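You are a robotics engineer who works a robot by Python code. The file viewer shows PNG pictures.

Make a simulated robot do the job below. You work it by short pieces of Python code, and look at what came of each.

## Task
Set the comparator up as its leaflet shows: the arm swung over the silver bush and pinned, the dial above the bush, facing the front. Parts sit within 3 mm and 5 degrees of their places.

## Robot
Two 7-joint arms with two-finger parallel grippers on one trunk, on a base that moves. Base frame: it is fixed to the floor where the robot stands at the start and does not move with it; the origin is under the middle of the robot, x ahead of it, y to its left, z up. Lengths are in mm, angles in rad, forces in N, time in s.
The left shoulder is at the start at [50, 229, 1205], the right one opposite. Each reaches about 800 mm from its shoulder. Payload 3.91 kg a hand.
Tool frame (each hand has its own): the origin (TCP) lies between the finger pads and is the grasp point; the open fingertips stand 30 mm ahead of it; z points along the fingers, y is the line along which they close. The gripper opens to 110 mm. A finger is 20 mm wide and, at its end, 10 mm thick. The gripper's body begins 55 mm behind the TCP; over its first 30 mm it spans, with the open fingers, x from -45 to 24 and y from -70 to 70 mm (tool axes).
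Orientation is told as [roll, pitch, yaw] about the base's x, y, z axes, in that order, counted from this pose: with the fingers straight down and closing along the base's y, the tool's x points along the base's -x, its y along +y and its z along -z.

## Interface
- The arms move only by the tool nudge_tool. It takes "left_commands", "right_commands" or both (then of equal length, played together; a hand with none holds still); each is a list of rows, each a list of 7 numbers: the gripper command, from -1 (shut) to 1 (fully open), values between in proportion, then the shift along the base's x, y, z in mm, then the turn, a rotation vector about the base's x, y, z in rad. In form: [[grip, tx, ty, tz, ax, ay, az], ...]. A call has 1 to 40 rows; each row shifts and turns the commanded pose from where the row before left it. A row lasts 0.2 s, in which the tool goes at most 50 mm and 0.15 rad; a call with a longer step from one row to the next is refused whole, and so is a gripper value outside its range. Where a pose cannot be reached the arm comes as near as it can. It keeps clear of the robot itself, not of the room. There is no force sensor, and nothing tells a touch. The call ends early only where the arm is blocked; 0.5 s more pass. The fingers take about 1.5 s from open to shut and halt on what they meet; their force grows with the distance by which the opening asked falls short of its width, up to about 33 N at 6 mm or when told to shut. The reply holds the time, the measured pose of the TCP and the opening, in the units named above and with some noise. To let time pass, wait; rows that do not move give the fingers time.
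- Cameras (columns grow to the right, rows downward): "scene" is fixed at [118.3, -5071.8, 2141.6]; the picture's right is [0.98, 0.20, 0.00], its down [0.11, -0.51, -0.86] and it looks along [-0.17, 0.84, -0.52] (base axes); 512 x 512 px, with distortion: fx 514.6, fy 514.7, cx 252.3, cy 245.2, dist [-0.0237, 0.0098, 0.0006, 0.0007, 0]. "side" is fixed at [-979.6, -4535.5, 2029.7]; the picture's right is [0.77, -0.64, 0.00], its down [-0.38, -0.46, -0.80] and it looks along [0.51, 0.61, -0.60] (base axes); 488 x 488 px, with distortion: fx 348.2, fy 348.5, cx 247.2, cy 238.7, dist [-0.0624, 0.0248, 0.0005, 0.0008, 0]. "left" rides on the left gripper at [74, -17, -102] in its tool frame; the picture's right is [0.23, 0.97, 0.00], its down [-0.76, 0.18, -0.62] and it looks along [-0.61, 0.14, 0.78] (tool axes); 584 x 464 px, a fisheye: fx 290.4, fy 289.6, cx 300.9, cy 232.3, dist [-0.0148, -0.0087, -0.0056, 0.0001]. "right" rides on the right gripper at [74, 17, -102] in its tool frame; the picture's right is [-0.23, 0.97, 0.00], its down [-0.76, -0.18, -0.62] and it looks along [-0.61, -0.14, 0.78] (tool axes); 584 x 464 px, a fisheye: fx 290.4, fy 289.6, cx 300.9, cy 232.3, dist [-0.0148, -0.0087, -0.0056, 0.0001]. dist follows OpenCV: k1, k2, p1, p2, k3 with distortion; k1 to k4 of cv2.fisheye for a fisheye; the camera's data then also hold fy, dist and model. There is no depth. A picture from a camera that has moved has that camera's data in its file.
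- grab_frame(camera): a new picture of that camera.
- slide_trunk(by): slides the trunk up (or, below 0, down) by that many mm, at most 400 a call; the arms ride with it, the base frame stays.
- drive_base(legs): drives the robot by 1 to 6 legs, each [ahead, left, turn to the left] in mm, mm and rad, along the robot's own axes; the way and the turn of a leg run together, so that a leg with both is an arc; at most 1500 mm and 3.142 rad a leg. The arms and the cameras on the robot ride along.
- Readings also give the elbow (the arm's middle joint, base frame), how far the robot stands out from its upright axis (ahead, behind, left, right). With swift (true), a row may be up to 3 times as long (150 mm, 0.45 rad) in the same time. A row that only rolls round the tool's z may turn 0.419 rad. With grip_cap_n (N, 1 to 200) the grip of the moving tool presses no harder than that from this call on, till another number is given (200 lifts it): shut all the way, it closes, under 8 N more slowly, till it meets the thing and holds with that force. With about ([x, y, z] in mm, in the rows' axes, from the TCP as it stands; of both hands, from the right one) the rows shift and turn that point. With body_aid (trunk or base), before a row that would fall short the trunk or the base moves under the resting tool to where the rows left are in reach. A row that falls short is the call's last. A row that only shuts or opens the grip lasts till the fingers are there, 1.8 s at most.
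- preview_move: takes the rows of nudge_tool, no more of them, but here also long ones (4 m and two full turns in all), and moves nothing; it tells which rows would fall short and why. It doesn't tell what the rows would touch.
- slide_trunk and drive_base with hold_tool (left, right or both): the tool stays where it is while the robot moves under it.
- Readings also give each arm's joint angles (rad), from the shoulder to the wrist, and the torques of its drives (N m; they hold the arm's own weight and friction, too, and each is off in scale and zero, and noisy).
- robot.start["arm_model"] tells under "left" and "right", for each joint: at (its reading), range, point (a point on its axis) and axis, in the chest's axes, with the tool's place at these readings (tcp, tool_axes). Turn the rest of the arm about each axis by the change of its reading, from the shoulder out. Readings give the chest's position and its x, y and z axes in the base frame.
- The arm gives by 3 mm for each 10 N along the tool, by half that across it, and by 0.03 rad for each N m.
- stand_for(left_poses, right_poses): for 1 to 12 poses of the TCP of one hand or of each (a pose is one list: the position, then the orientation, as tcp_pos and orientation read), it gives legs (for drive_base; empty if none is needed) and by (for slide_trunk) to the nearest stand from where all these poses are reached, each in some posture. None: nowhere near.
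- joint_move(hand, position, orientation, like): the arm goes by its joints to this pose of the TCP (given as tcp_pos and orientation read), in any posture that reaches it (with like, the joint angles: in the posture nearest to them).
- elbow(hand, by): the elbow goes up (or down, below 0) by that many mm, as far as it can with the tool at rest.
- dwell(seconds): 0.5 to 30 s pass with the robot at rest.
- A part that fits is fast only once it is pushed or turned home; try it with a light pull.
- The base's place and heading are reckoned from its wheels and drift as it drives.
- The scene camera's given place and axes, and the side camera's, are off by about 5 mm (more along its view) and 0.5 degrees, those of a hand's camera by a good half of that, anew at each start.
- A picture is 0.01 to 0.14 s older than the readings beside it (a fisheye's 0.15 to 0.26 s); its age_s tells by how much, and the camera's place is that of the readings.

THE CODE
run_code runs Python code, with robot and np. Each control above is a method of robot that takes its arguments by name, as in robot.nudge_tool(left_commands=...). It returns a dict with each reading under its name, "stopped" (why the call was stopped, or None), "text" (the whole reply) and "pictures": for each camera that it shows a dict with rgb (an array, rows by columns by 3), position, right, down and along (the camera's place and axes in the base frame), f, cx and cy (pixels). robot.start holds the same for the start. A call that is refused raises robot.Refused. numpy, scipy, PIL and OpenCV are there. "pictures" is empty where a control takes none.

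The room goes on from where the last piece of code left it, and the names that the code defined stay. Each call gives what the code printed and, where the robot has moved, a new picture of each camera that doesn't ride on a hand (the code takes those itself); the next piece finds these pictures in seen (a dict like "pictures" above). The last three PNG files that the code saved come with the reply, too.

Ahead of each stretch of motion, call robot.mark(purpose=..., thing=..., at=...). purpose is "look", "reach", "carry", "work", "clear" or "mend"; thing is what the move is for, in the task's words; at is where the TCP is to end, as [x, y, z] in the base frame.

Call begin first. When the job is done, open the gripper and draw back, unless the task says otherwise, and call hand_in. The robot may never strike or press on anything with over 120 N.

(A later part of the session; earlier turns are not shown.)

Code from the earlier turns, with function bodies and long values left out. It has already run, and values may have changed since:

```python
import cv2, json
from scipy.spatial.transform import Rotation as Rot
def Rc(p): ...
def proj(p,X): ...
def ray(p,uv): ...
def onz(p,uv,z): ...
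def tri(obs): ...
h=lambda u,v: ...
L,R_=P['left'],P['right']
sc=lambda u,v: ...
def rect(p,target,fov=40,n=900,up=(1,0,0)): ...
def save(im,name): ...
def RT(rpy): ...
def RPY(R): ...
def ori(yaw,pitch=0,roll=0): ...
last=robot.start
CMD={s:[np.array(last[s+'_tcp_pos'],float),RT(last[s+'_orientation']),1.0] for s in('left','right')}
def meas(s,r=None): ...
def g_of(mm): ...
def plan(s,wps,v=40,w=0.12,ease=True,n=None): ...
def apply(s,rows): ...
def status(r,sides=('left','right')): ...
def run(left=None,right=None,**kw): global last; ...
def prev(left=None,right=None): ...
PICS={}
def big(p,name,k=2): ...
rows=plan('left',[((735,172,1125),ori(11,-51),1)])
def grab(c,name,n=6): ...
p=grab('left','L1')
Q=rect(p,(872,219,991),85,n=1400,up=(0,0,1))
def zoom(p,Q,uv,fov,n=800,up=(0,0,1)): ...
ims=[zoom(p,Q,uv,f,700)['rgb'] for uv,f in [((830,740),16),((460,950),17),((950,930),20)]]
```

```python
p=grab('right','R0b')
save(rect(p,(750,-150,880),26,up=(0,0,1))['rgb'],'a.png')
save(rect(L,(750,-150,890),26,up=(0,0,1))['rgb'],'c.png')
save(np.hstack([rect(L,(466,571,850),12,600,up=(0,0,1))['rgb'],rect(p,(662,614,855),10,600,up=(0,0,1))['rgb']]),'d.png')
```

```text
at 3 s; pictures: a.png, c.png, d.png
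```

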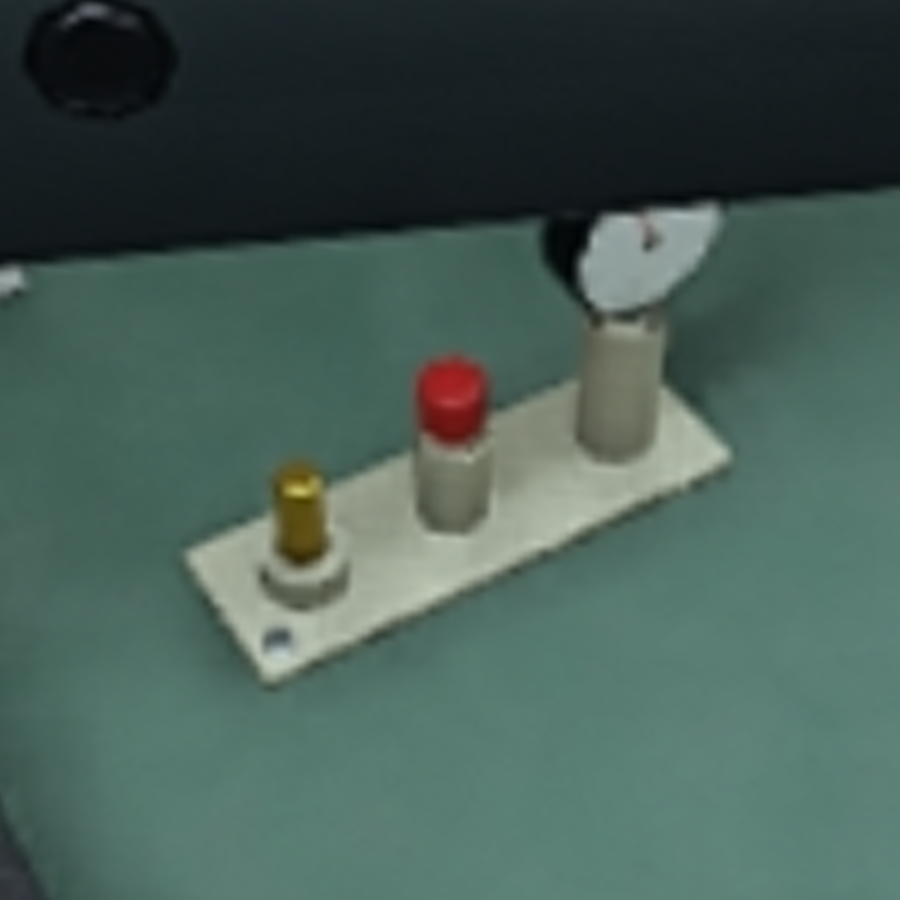

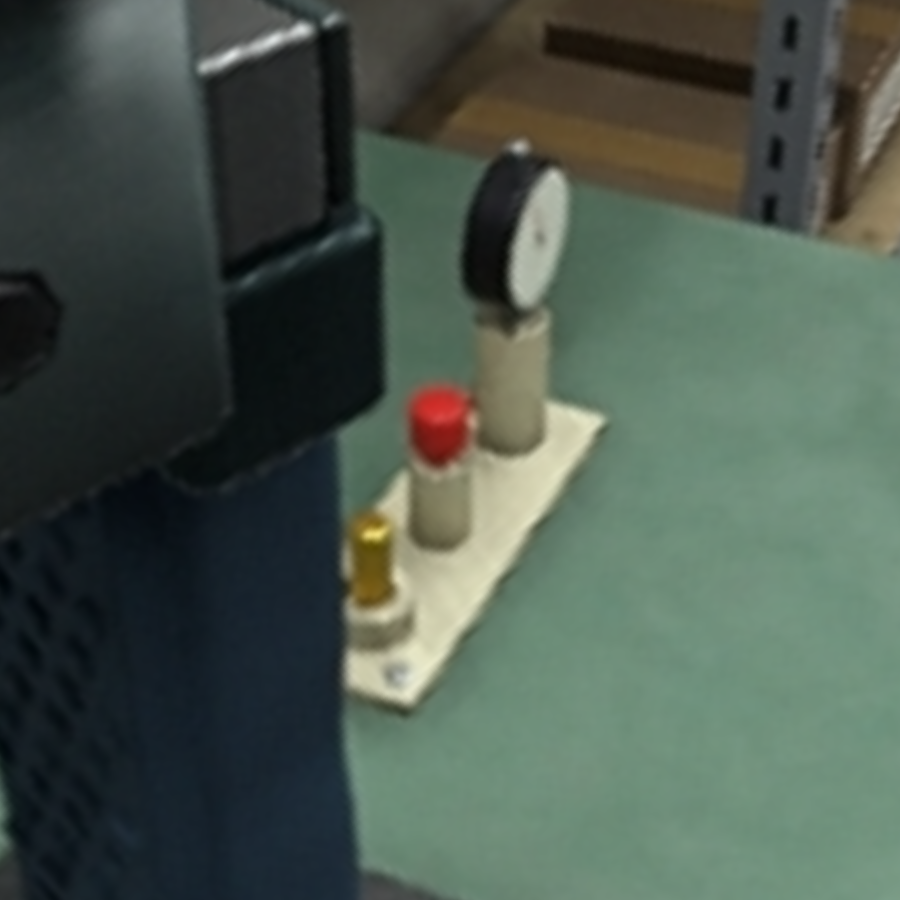

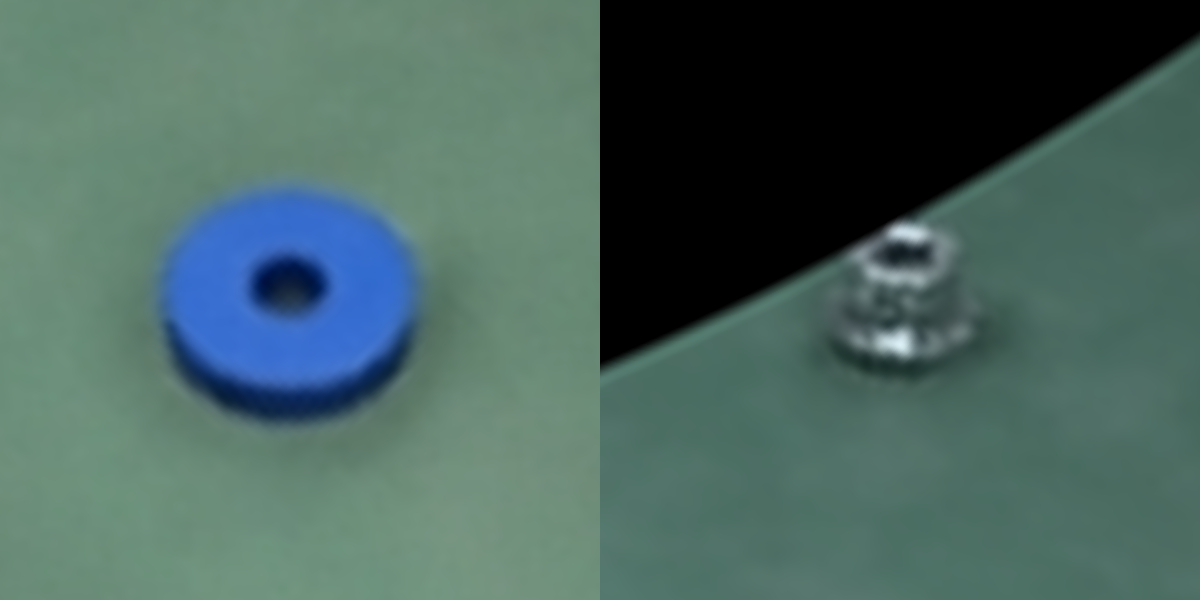

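```python
for uv in [(47,323),(300,176),(584,88),(800,65),(1036,87)]: print('edge',onz(L,h(*uv),840))
Qa=rect(PICS['R0b'],(750,-150,880),26,up=(0,0,1));Qc=rect(L,(750,-150,890),26,up=(0,0,1))
for n,a,b in [('brass top',(299,480),(371,527)),('red top',(453,382),(439,403)),('dial hub',(652,238),(540,236)),('screw',(277,638),(397,673)),('rackFL',(270,683),(410,708)),('rackFR',(732,455),(607,420))]:
    print(n,*tri([(Qa,a),(Qc,b)]))
def pose(p,R): return [float(x) for x in p]+[float(x) for x in RPY(R)]
for pit in (0,-15,-25):
    lp=[pose((466,571,872),ori(30,pit)),pose((662,614,880),ori(30,pit)),pose((616,62,915),ori(-10,pit)),pose((616,62,1000),ori(-10,pit))]
    rp=[pose((735,-99,895),ori(20,pit)),pose((778,-205,960),ori(10,pit)),pose((778,-205,1040),ori(10,pit)),pose((616,62,915),ori(23,pit)),pose((544,228,1030),ori(50,pit)),pose((612,72,1110),ori(23,pit))]
    print(pit,robot.stand_for(left_poses=lp,right_poses=rp)['text'])
AM=robot.start['arm_model']
def fk(s,q,chest):
    m=AM[s];R=np.eye(3);t=np.zeros(3);pts=[]
    for i in range(7):
        a=np.array(m['axis'][i]);a/=np.linalg.norm(a);c=np.array(m['point'][i])
        pts.append(R@c+t+chest)
        Ri=Rot.from_rotvec(a*(q[i]-m['at'][i])).as_matrix()
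        t=t+R@(c-Ri@c);R=R@Ri
    return R@np.array(m['tcp'])+t+chest,R@np.array(m['tool_axes']).T,pts
print(last['text'])
print(fk('left',last['left_joint angles'],np.array(last['chest position'])))
```

```text
edge [ 639.9 -487.1  840. ]
edge [442.1 -36.9 840. ]
edge [332.  205.1 840. ]
edge [257.3 370.4 840. ]
edge [149.5 612.  840. ]
brass top [ 734.3 -100.1  890.4] [array([-0. , -0.1]), array([0., 0.])]
red top [ 757.4 -152.   905.3] [array([-0.5, -3.1]), array([1.4, 2.3])]
dial hub [ 775.6 -217.6  942.3] [array([-0.3, -2.1]), array([0.8, 1.5])]
screw [706.4 -88.2 846.9] [array([-0.1, -0.6]), array([0.3, 0.4])]
rackFL [694.4 -84.6 840.3] [array([-0.3, -2.3]), array([1.2, 1.7])]
rackFR [ 768.7 -252.9  841.3] [array([-0. , -0.1]), array([0. , 0.1])]
0 legs: [[225.0, 75.0, 0.0], [0.0, 0.0, 0.262]]
by: 0.0
-15 legs: [[225.0, 75.0, 0.0], [0.0, 0.0, 0.262]]
by: -100.0
-25 legs: [[225.0, 0.0, 0.0]]
by: 0.0
time: 2.8
left_tcp_pos: [736.0, 173.5, 1125.0]
left_orientation: [0.004, -0.892, 0.188]
left_opening: 110.1
left_joint angles: [1.709, 0.356, -1.71, 1.047, 0.963, -1.038, 1.094]
left_joint torques: [16.32, 0.45, 6.15, -0.99, -0.67, 0.54, 0.04]
left_elbow: [344.8, 320.1, 1245.0]
right_tcp_pos: [402.3, -110.1, 1249.7]
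right_orientation: [0.0, -0.002, -0.001]
right_opening: 109.9
right_joint angles: [2.21, 0.545, -1.641, 1.674, -0.997, 1.77, -1.972]
right_joint torques: [9.65, -1.26, 6.26, -2.46, 0.03, -0.07, 0.03]
right_elbow: [271.6, -375.1, 1372.3]
left joints allow a turn about the tool's z of: [4.189, -2.967]
trunk travel left (down, up): [-425.0, 78.0]
robot x, y, heading: [2.4, -1.5, -0.001]
stands out: [777.0, 295.0, 385.0, 434.0]
chest position: [-0.0, 0.1, 1207.5]
chest axes: [[1.0, 0.0, -0.0002], [0.0, 1.0, 0.0002], [0.0002, -0.0002, 1.0]]
(array([ 735.7,  173.4, 1125.6]), array([[-0.6, -0.2,  0.8],
       [-0.1,  1. ,  0.1],
       [-0.8,  0. , -0.6]]), [array([  50. ,  164.7, 1207.5]), array([  50. ,  229.1, 1207.5]), array([ 136.3,  261.5, 1219.5]), array([ 344.9,  318.6, 1245.7]), array([ 432. ,  273.5, 1247.6]), array([ 590.5,  145.1, 1244.9]), array([ 632.5,  153.3, 1210.3])])
at 3 s; pictures: scene, side
```

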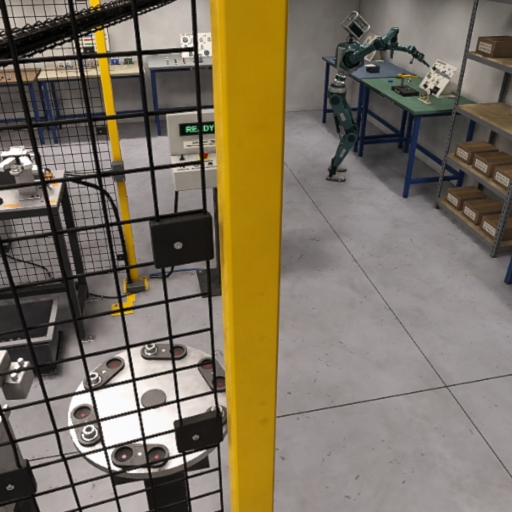

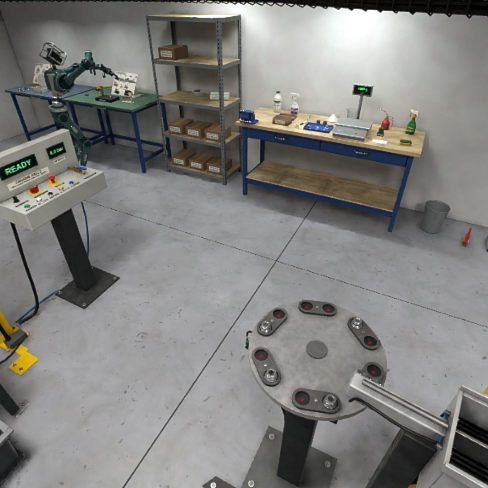

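```python
def cam_in_tool(p,tcp):
    t,R=tcp
    return R.T@(np.array(p['position'])-t), R.T@Rc(p).T
np.set_printoptions(precision=2)
print(cam_in_tool(L,meas('left',robot.start))[0],cam_in_tool(PICS['L1'],meas('left'))[0])
print(cam_in_tool(R_,meas('right',robot.start))[0],cam_in_tool(PICS['R0b'],meas('right'))[0])
def sync2(lw,rw,**k):
    n=max(len(plan('left',lw,**k)),len(plan('right',rw,**k)))
    return plan('left',lw,n=n,**k),plan('right',rw,n=n,**k)
lr,rr=sync2([((422,380,1040),ori(2),1)],[((398,-327,1060),ori(2),1)])
prev(lr,rr)
robot.mark(purpose='reach',thing='brass pin and blue ring',at=[690,-100,1060])
run(lr,rr)
r=robot.drive_base(legs=[[205,17,0.38]]);last=r
print(r['text'])
for s in('left','right'):
    CMD[s][0],CMD[s][1]=meas(s)
status(r)
for c,n in(('left','L2'),('right','R2')):
    p=grab(c,n);p['tcp']=meas(c);big(p,c+'.png');print(cam_in_tool(p,p['tcp'])[0])
```

```text
[  76.14  -17.45 -101.92] [  74.31  -19.23 -102.4 ]
[  73.61   16.43 -103.75] [  73.61   16.43 -103.75]
every row is in reach
t 5.7 stopped None
left pos [ 420.   380.  1042.3] rpy [-0.46 -0.29  1.78] open 110.1 | err [-2.   0.   2.3] [-0.45 -0.3  -0.22]
   q [1.76, 1.29, -1.72, 1.84, 1.63, -1.58, 0.58] tq [8.27, -2.02, 6.89, -1.06, -0.05, 0.01, 0.04] elbow [153.1, 523.1, 1225.4]
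right pos [ 396.9 -328.2 1060.1] rpy [-0.06  0.    2.18] open 109.9 | err [-1.1 -1.2  0.1] [-0.06 -0.    0.18]
   q [1.93, 1.24, -1.84, 2.0, -1.44, 1.58, -2.43] tq [7.43, -3.58, 7.18, 0.24, -0.07, 0.07, 0.15] elbow [160.6, -516.0, 1241.7]
time: 7.7
left_tcp_pos: [427.4, 566.8, 1043.3]
left_orientation: [-0.007, -0.006, 0.427]
left_opening: 110.1
left_joint angles: [1.763, 1.288, -1.717, 1.845, 1.634, -1.585, 0.585]
left_joint torques: [8.68, -2.24, 7.2, -0.55, -0.02, 0.12, 0.02]
left_elbow: [129.3, 595.7, 1224.8]
right_tcp_pos: [677.6, -96.1, 1061.3]
right_orientation: [-0.002, -0.002, 0.427]
right_opening: 109.9
right_joint angles: [1.93, 1.244, -1.845, 2.005, -1.442, 1.585, -2.431]
right_joint torques: [7.32, -3.97, 7.31, -0.23, 0.05, -0.06, 0.04]
right_elbow: [536.1, -359.0, 1245.6]
trunk travel left (down, up): [-428.0, 75.0]
robot x, y, heading: [186.6, 51.8, 0.395]
stands out: [467.0, 295.0, 584.0, 582.0]
chest position: [185.6, 55.3, 1207.9]
chest axes: [[0.9233, 0.3841, 0.0003], [-0.3841, 0.9233, 0.0], [-0.0002, -0.0001, 1.0]]
t 7.7 stopped None
left pos [ 427.4  566.8 1043.3] rpy [-0.4  -0.34 24.47] open 110.1 | err [0. 0. 0.] [0. 0. 0.]
   q [1.76, 1.29, -1.72, 1.84, 1.63, -1.58, 0.58] tq [8.68, -2.24, 7.2, -0.55, -0.02, 0.12, 0.02] elbow [129.3, 595.7, 1224.8]
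right pos [ 677.6  -96.1 1061.3] rpy [-0.11 -0.11 24.47] open 109.9 | err [0. 0. 0.] [0. 0. 0.]
   q [1.93, 1.24, -1.84, 2.0, -1.44, 1.58, -2.43] tq [7.32, -3.97, 7.31, -0.23, 0.05, -0.06, 0.04] elbow [536.1, -359.0, 1245.6]
[  72.5   -18.21 -101.71]
[  74.14   16.05 -101.48]
at 8 s; pictures: scene, side, left.png, right.png
```

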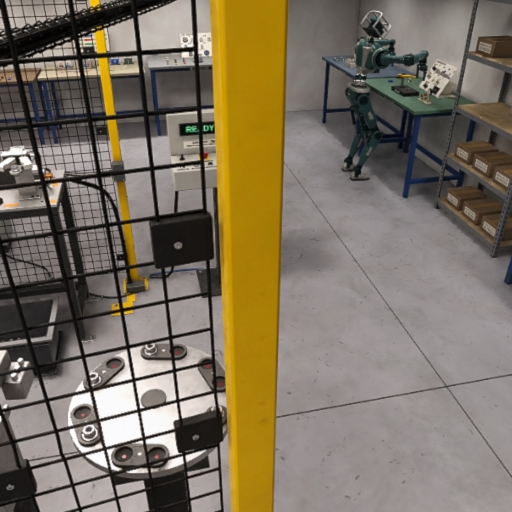

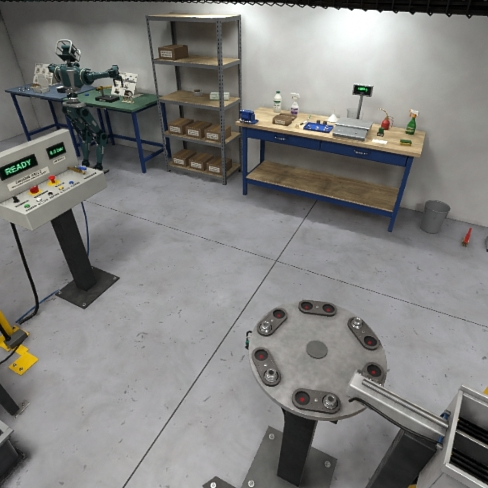

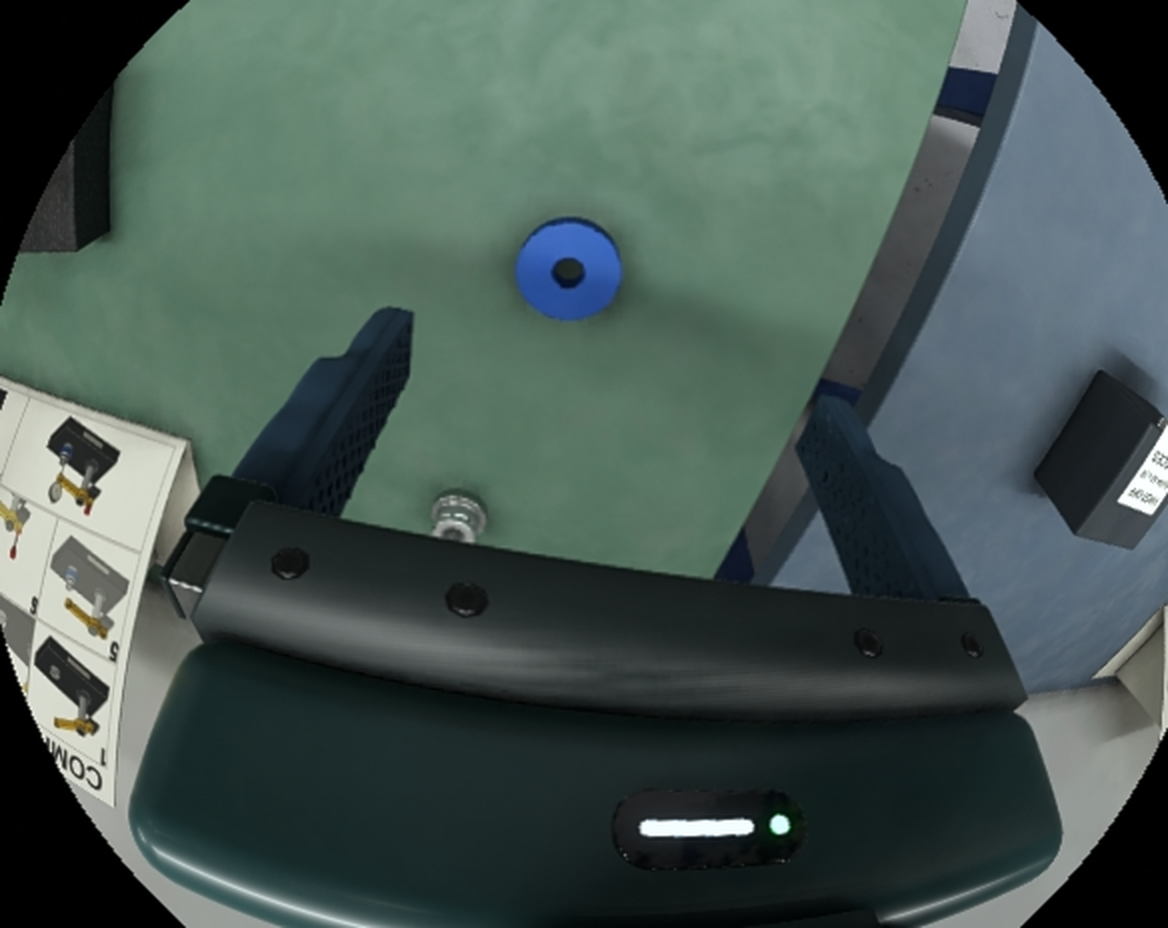

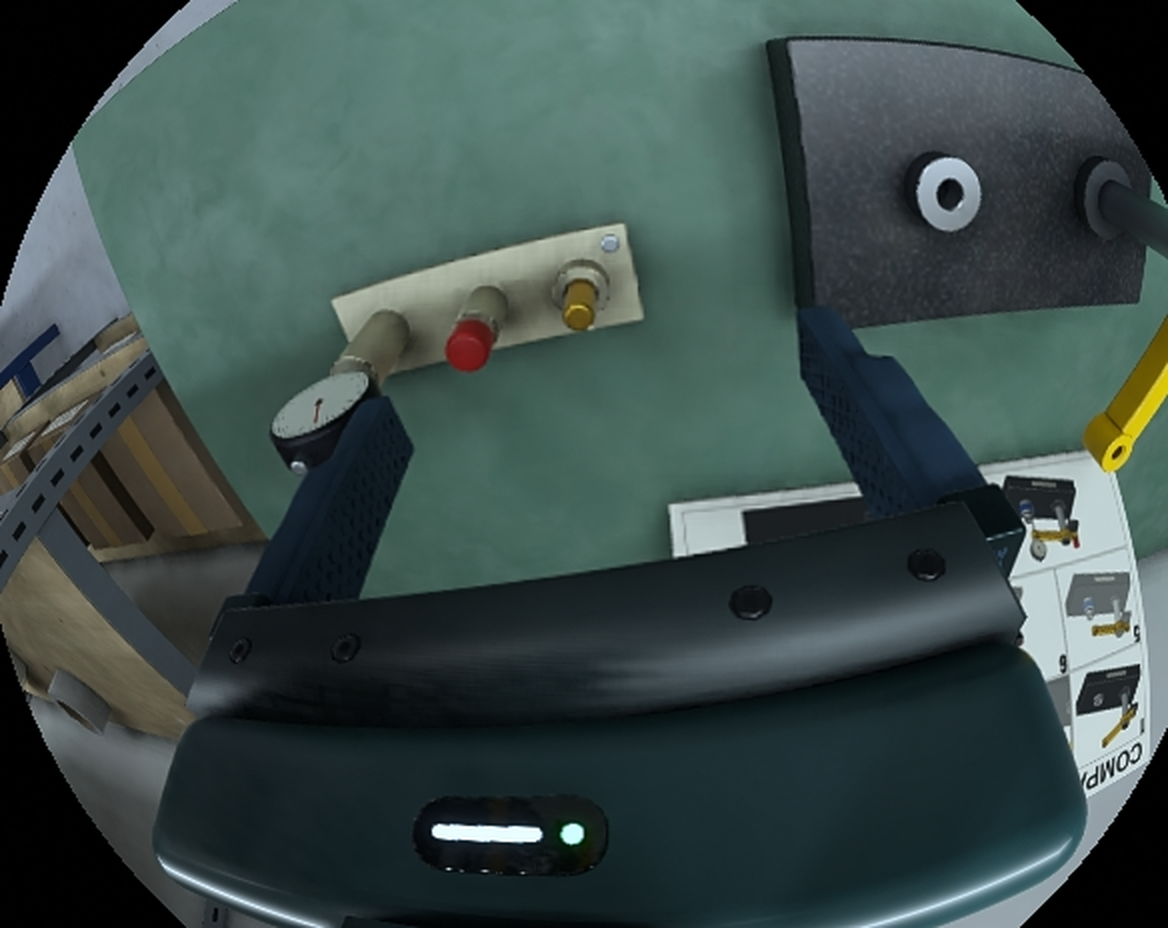

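```python
R2=PICS['R2'];L2=PICS['L2']
YAW=24.0
def vw(y=None):
    a=np.radians(YAW if y is None else y);return np.array([np.cos(a),np.sin(a),0]),np.array([-np.sin(a),np.cos(a),0])
V,W=vw();Z=np.array([0,0,1.])
def ortho(p,c,size=100,n=800,grid=10,yaw=None):
    """top view on plane z=c[2]; up = V, left = W"""
    v,w=vw(yaw);g=(np.arange(n)-(n-1)/2)*size/n
    U,Vv=np.meshgrid(g,g);X=np.array(c,float)-U[...,None]*w-Vv[...,None]*v
    uv=proj(p,X.reshape(-1,3)).reshape(n,n,2).astype(np.float32)
    im=cv2.remap(p['rgb'],uv[...,0],uv[...,1],cv2.INTER_CUBIC)
    if grid:
        for k in np.arange(-int(size/2/grid),int(size/2/grid)+1):
            t=int(round((n-1)/2+k*grid*n/size))
            cv2.line(im,(t,0),(t,10 if k else 25),(255,0,255),1);cv2.line(im,(0,t),(10 if k else 25,t),(255,0,255),1)
    return im
R0b=PICS['R0b']
print('brass',onz(R2,h(579,316),890),'red',onz(R2,h(467,351),905),'screw',onz(R2,h(610,243),846))
for z in (880,885,890):print('seat',onz(R2,h(949,194),z))
print('plate',onz(R2,h(788,40),870),onz(R2,h(1138,303),870),'foot',onz(R2,h(766,44),840))
print('blue',onz(L2,h(569,272),853))
save(np.hstack([ortho(R2,onz(R2,h(949,194),884),80),ortho(R2,onz(R2,h(579,316),890),80)]),'a.png')
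save(np.hstack([ortho(L2,onz(L2,h(569,272),853),80),rect(L2,onz(L2,h(459,520),853),15,800,up=(0,0,1))['rgb']]),'b.png')
save(rect(R2,(757,-152,900),42,1100,up=V)['rgb'],'c.png')
for n,t in [('L0',meas('left',robot.start)),('L2',L2['tcp']),('R0',meas('right',robot.start)),('R2',R2['tcp'])]:
    print(n,np.degrees(Rot.from_matrix(cam_in_tool(PICS[n],t)[1]).as_euler('xyz')))
```

```text
brass [724.   -99.85 890.  ] red [ 746.41 -152.93  905.  ] screw [695.18 -89.28 846.  ]
seat [604.33  78.   880.  ]
seat [604.31  74.64 885.  ]
seat [604.29  71.28 890.  ]
plate [558.34 -30.57 870.  ] [597.96 299.2  870.  ] foot [560.5  -33.23 840.  ]
blue [462.55 568.5  853.  ]
L0 [-38.51  -0.11  76.83]
L2 [-38.54   0.05  76.88]
R0 [-38.57  -0.03 103.19]
R2 [-38.54   0.04 102.97]
at 8 s; pictures: a.png, b.png, c.png
```

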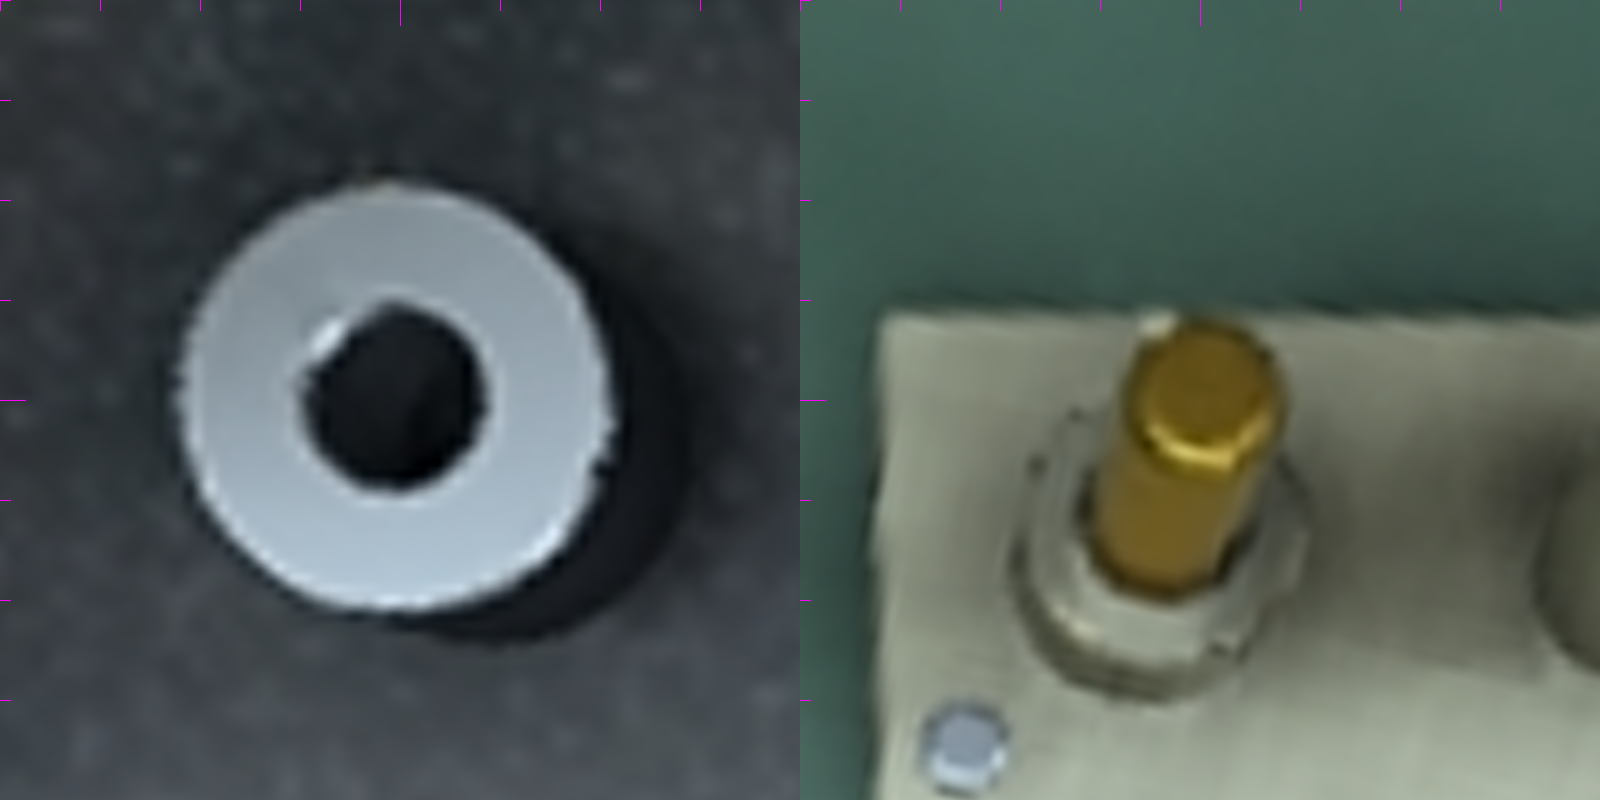

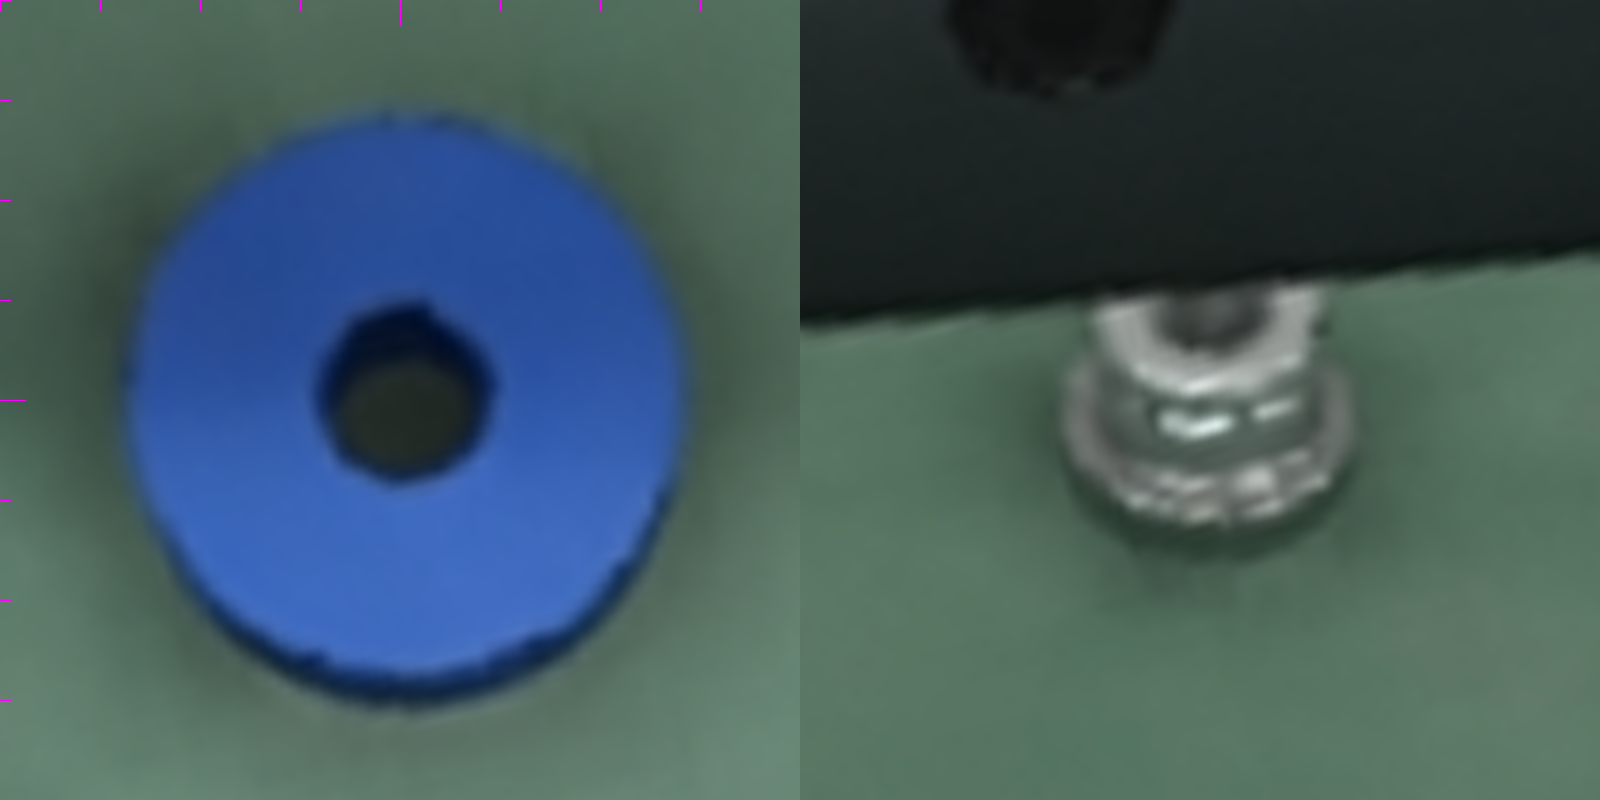

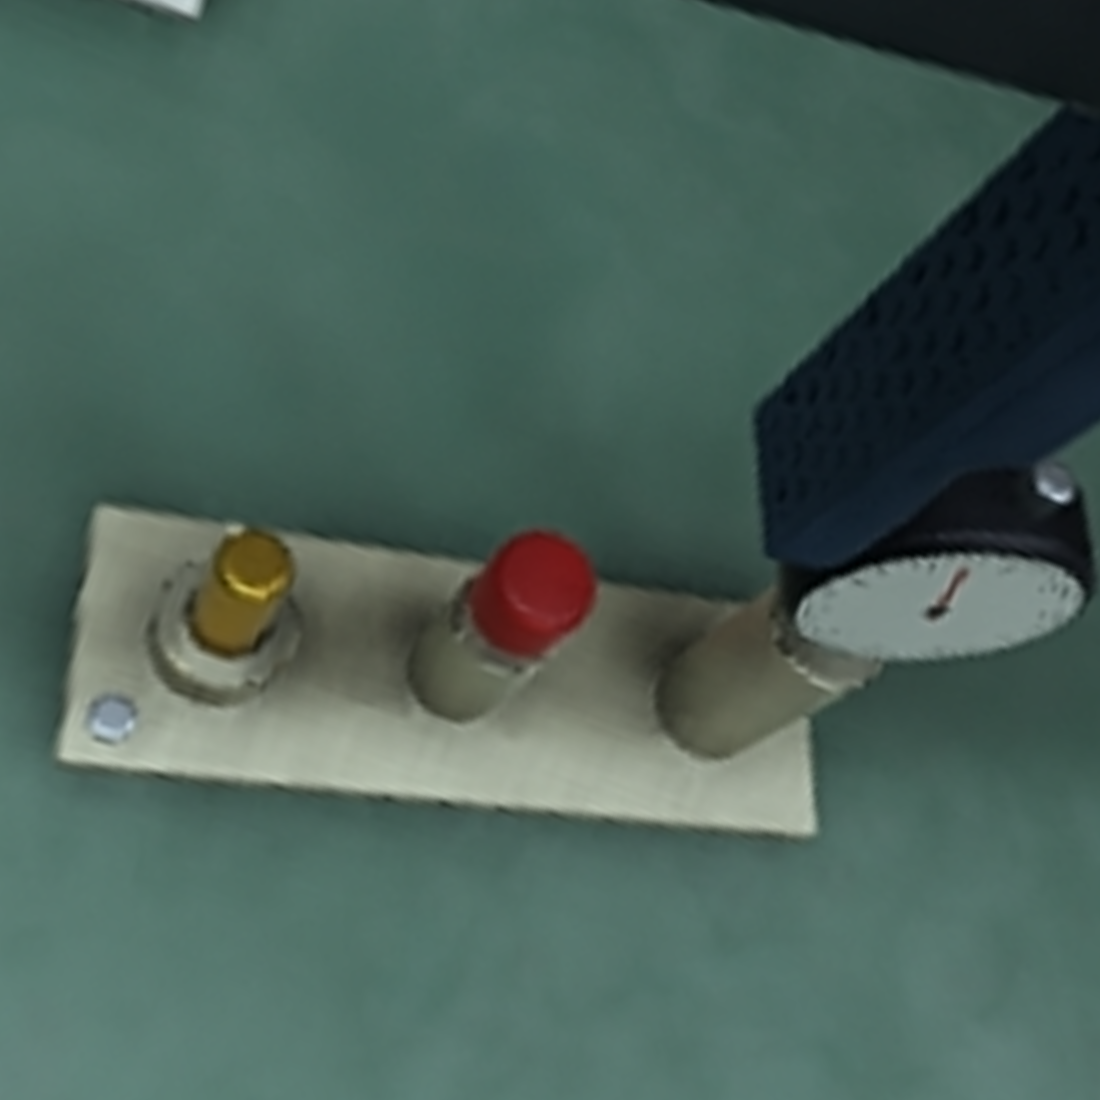

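```python
robot.mark(purpose='reach',thing='brass pin and blue ring',at=[724,-100,945])
lr,rr=sync2([((462.5,568.5,915),ori(YAW),g_of(80))],[((724,-100,945),ori(YAW),g_of(44))])
run(lr,rr)
def shot(c,n,k=4):
    p=grab(c,n,k);p['tcp']=meas(c);p['cmd']=(CMD[c][0].copy(),CMD[c][1].copy());p['open']=last[c+'_opening']
    print(n,'cam in tool',cam_in_tool(p,p['tcp'])[0],'in cmd',cam_in_tool(p,p['cmd'])[0]);return p
L3=shot('left','L3');R3=shot('right','R3');big(L3,'left.png');big(R3,'right.png')
```

```text
t 9.4 stopped None
left pos [463.9 569.1 911.9] rpy [ 0.23  0.   24.06] open 79.9 | err [ 1.4  0.6 -3.1] [0.21 0.09 0.06]
   q [1.54, 1.13, -1.86, 1.67, 1.52, -1.26, 0.58] tq [9.62, 0.78, 6.72, -0.35, -0.11, 0.18, -0.04] elbow [178.8, 594.7, 1195.0]
right pos [ 724.3 -100.2  944.2] rpy [-0.    0.23 24.12] open 44.0 | err [ 0.3 -0.2 -0.8] [-0.09  0.21  0.12]
   q [1.72, 1.15, -1.98, 1.79, -1.57, 1.29, -2.54] tq [8.28, -1.17, 7.58, 1.3, -0.04, -0.01, 0.09] elbow [558.3, -334.8, 1219.6]
L3 cam in tool [  74.83  -18.3  -104.07] in cmd [  73.29  -18.82 -100.9 ]
R3 cam in tool [  74.06   16.1  -102.  ] in cmd [  73.49   15.64 -101.5 ]
at 9 s; pictures: scene, side, left.png, right.png
```

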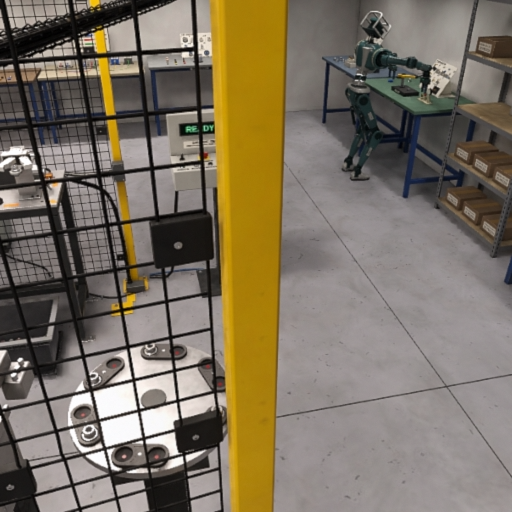

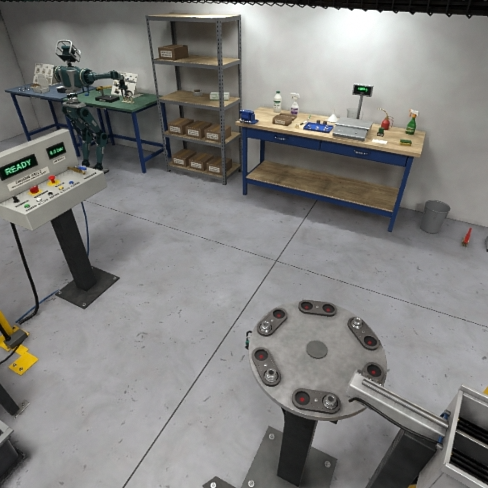

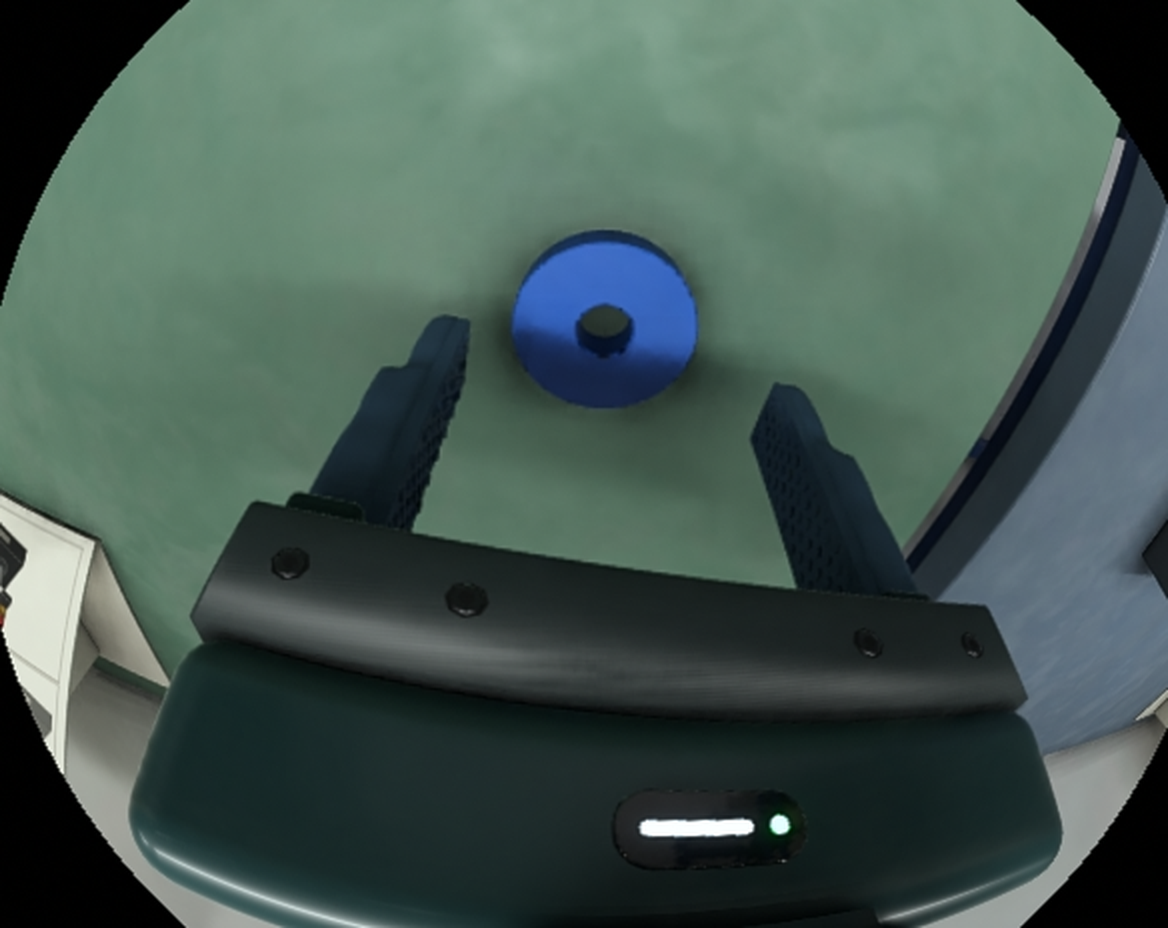

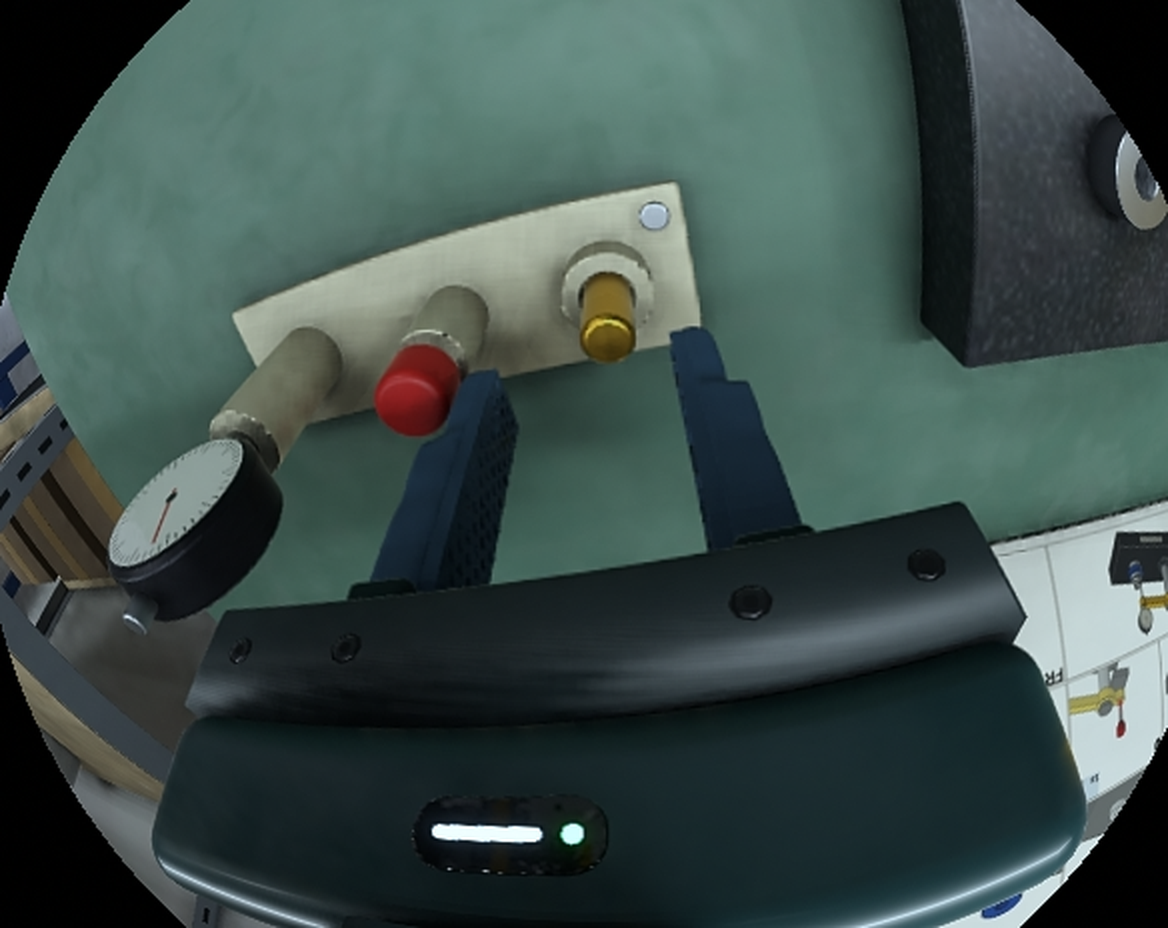

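```python
def crop(p,uv,r=20,k=10,gain=1.0,gamma=1.0):
    n=2*r*k;g=(np.arange(n)-(n-1)/2)/k
    U,Vv=np.meshgrid(g+uv[0],g+uv[1])
    im=cv2.remap(p['rgb'],U.astype(np.float32),Vv.astype(np.float32),cv2.INTER_CUBIC)
    im=(np.clip(im/255.*gain,0,1)**gamma*255).astype(np.uint8)
    for t in range(-r,r+1,5):
        x=int(round((n-1)/2+t*k));l=14 if t==0 else 6
        cv2.line(im,(x,0),(x,l),(255,0,255),1);cv2.line(im,(0,x),(l,x),(255,0,255),1)
    return im
def mosaic(ims,nc):
    ims=list(ims)
    while len(ims)%nc: ims.append(np.zeros_like(ims[0]))
    return np.vstack([np.hstack(ims[i:i+nc]) for i in range(0,len(ims),nc)])
cs=[(L2,(200,170)),(L2,(408,210)),(L3,(228,170)),(L3,(385,205)),(R2,(198,210)),(R2,(405,170)),(R3,(250,200)),(R3,(342,178))]
save(mosaic([crop(p,uv,22,10,1.3,0.7) for p,uv in cs],4),'a.png')
for n,a,b in [('brass',(579,316),(607,343)),('red',(467,351),(412,404)),('screw',(610,243),(654,215)),('rackFL',(625,224),(678,183)),('rackFR',(331,300),(232,315)),('hub',(319,402),(172,495)),('knob',(298,467),(135,624))]:
    print(n,*tri([(R2,h(*a)),(R3,h(*b))]))
print('blue',*tri([(L2,h(569,272)),(L3,h(605,330))]))
```

```text
brass [ 715.84 -101.29  910.29] [array([-0.7,  0.7]), array([ 1.3, -1.3])]
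red [ 737.05 -150.11  922.06] [array([0.1, 0.1]), array([-0.2, -0.2])]
screw [694.14 -89.62 849.25] [array([-0.1, -0.1]), array([0.1, 0.1])]
rackFL [680.92 -84.32 850.9 ] [array([-0.3, -0.3]), array([0.4, 0.5])]
rackFR [ 750.32 -248.58  857.99] [array([0. , 0.2]), array([-0. , -0.3])]
hub [ 756.7  -214.97  953.21] [array([-0.1, -0.2]), array([0.2, 0.3])]
knob [ 765.41 -210.48  990.33] [array([0.2, 0.3]), array([-0.4, -0.6])]
blue [460.68 567.29 859.79] [array([-0.3,  0.2]), array([ 0.5, -0.3])]
at 9 s; pictures: a.png
```

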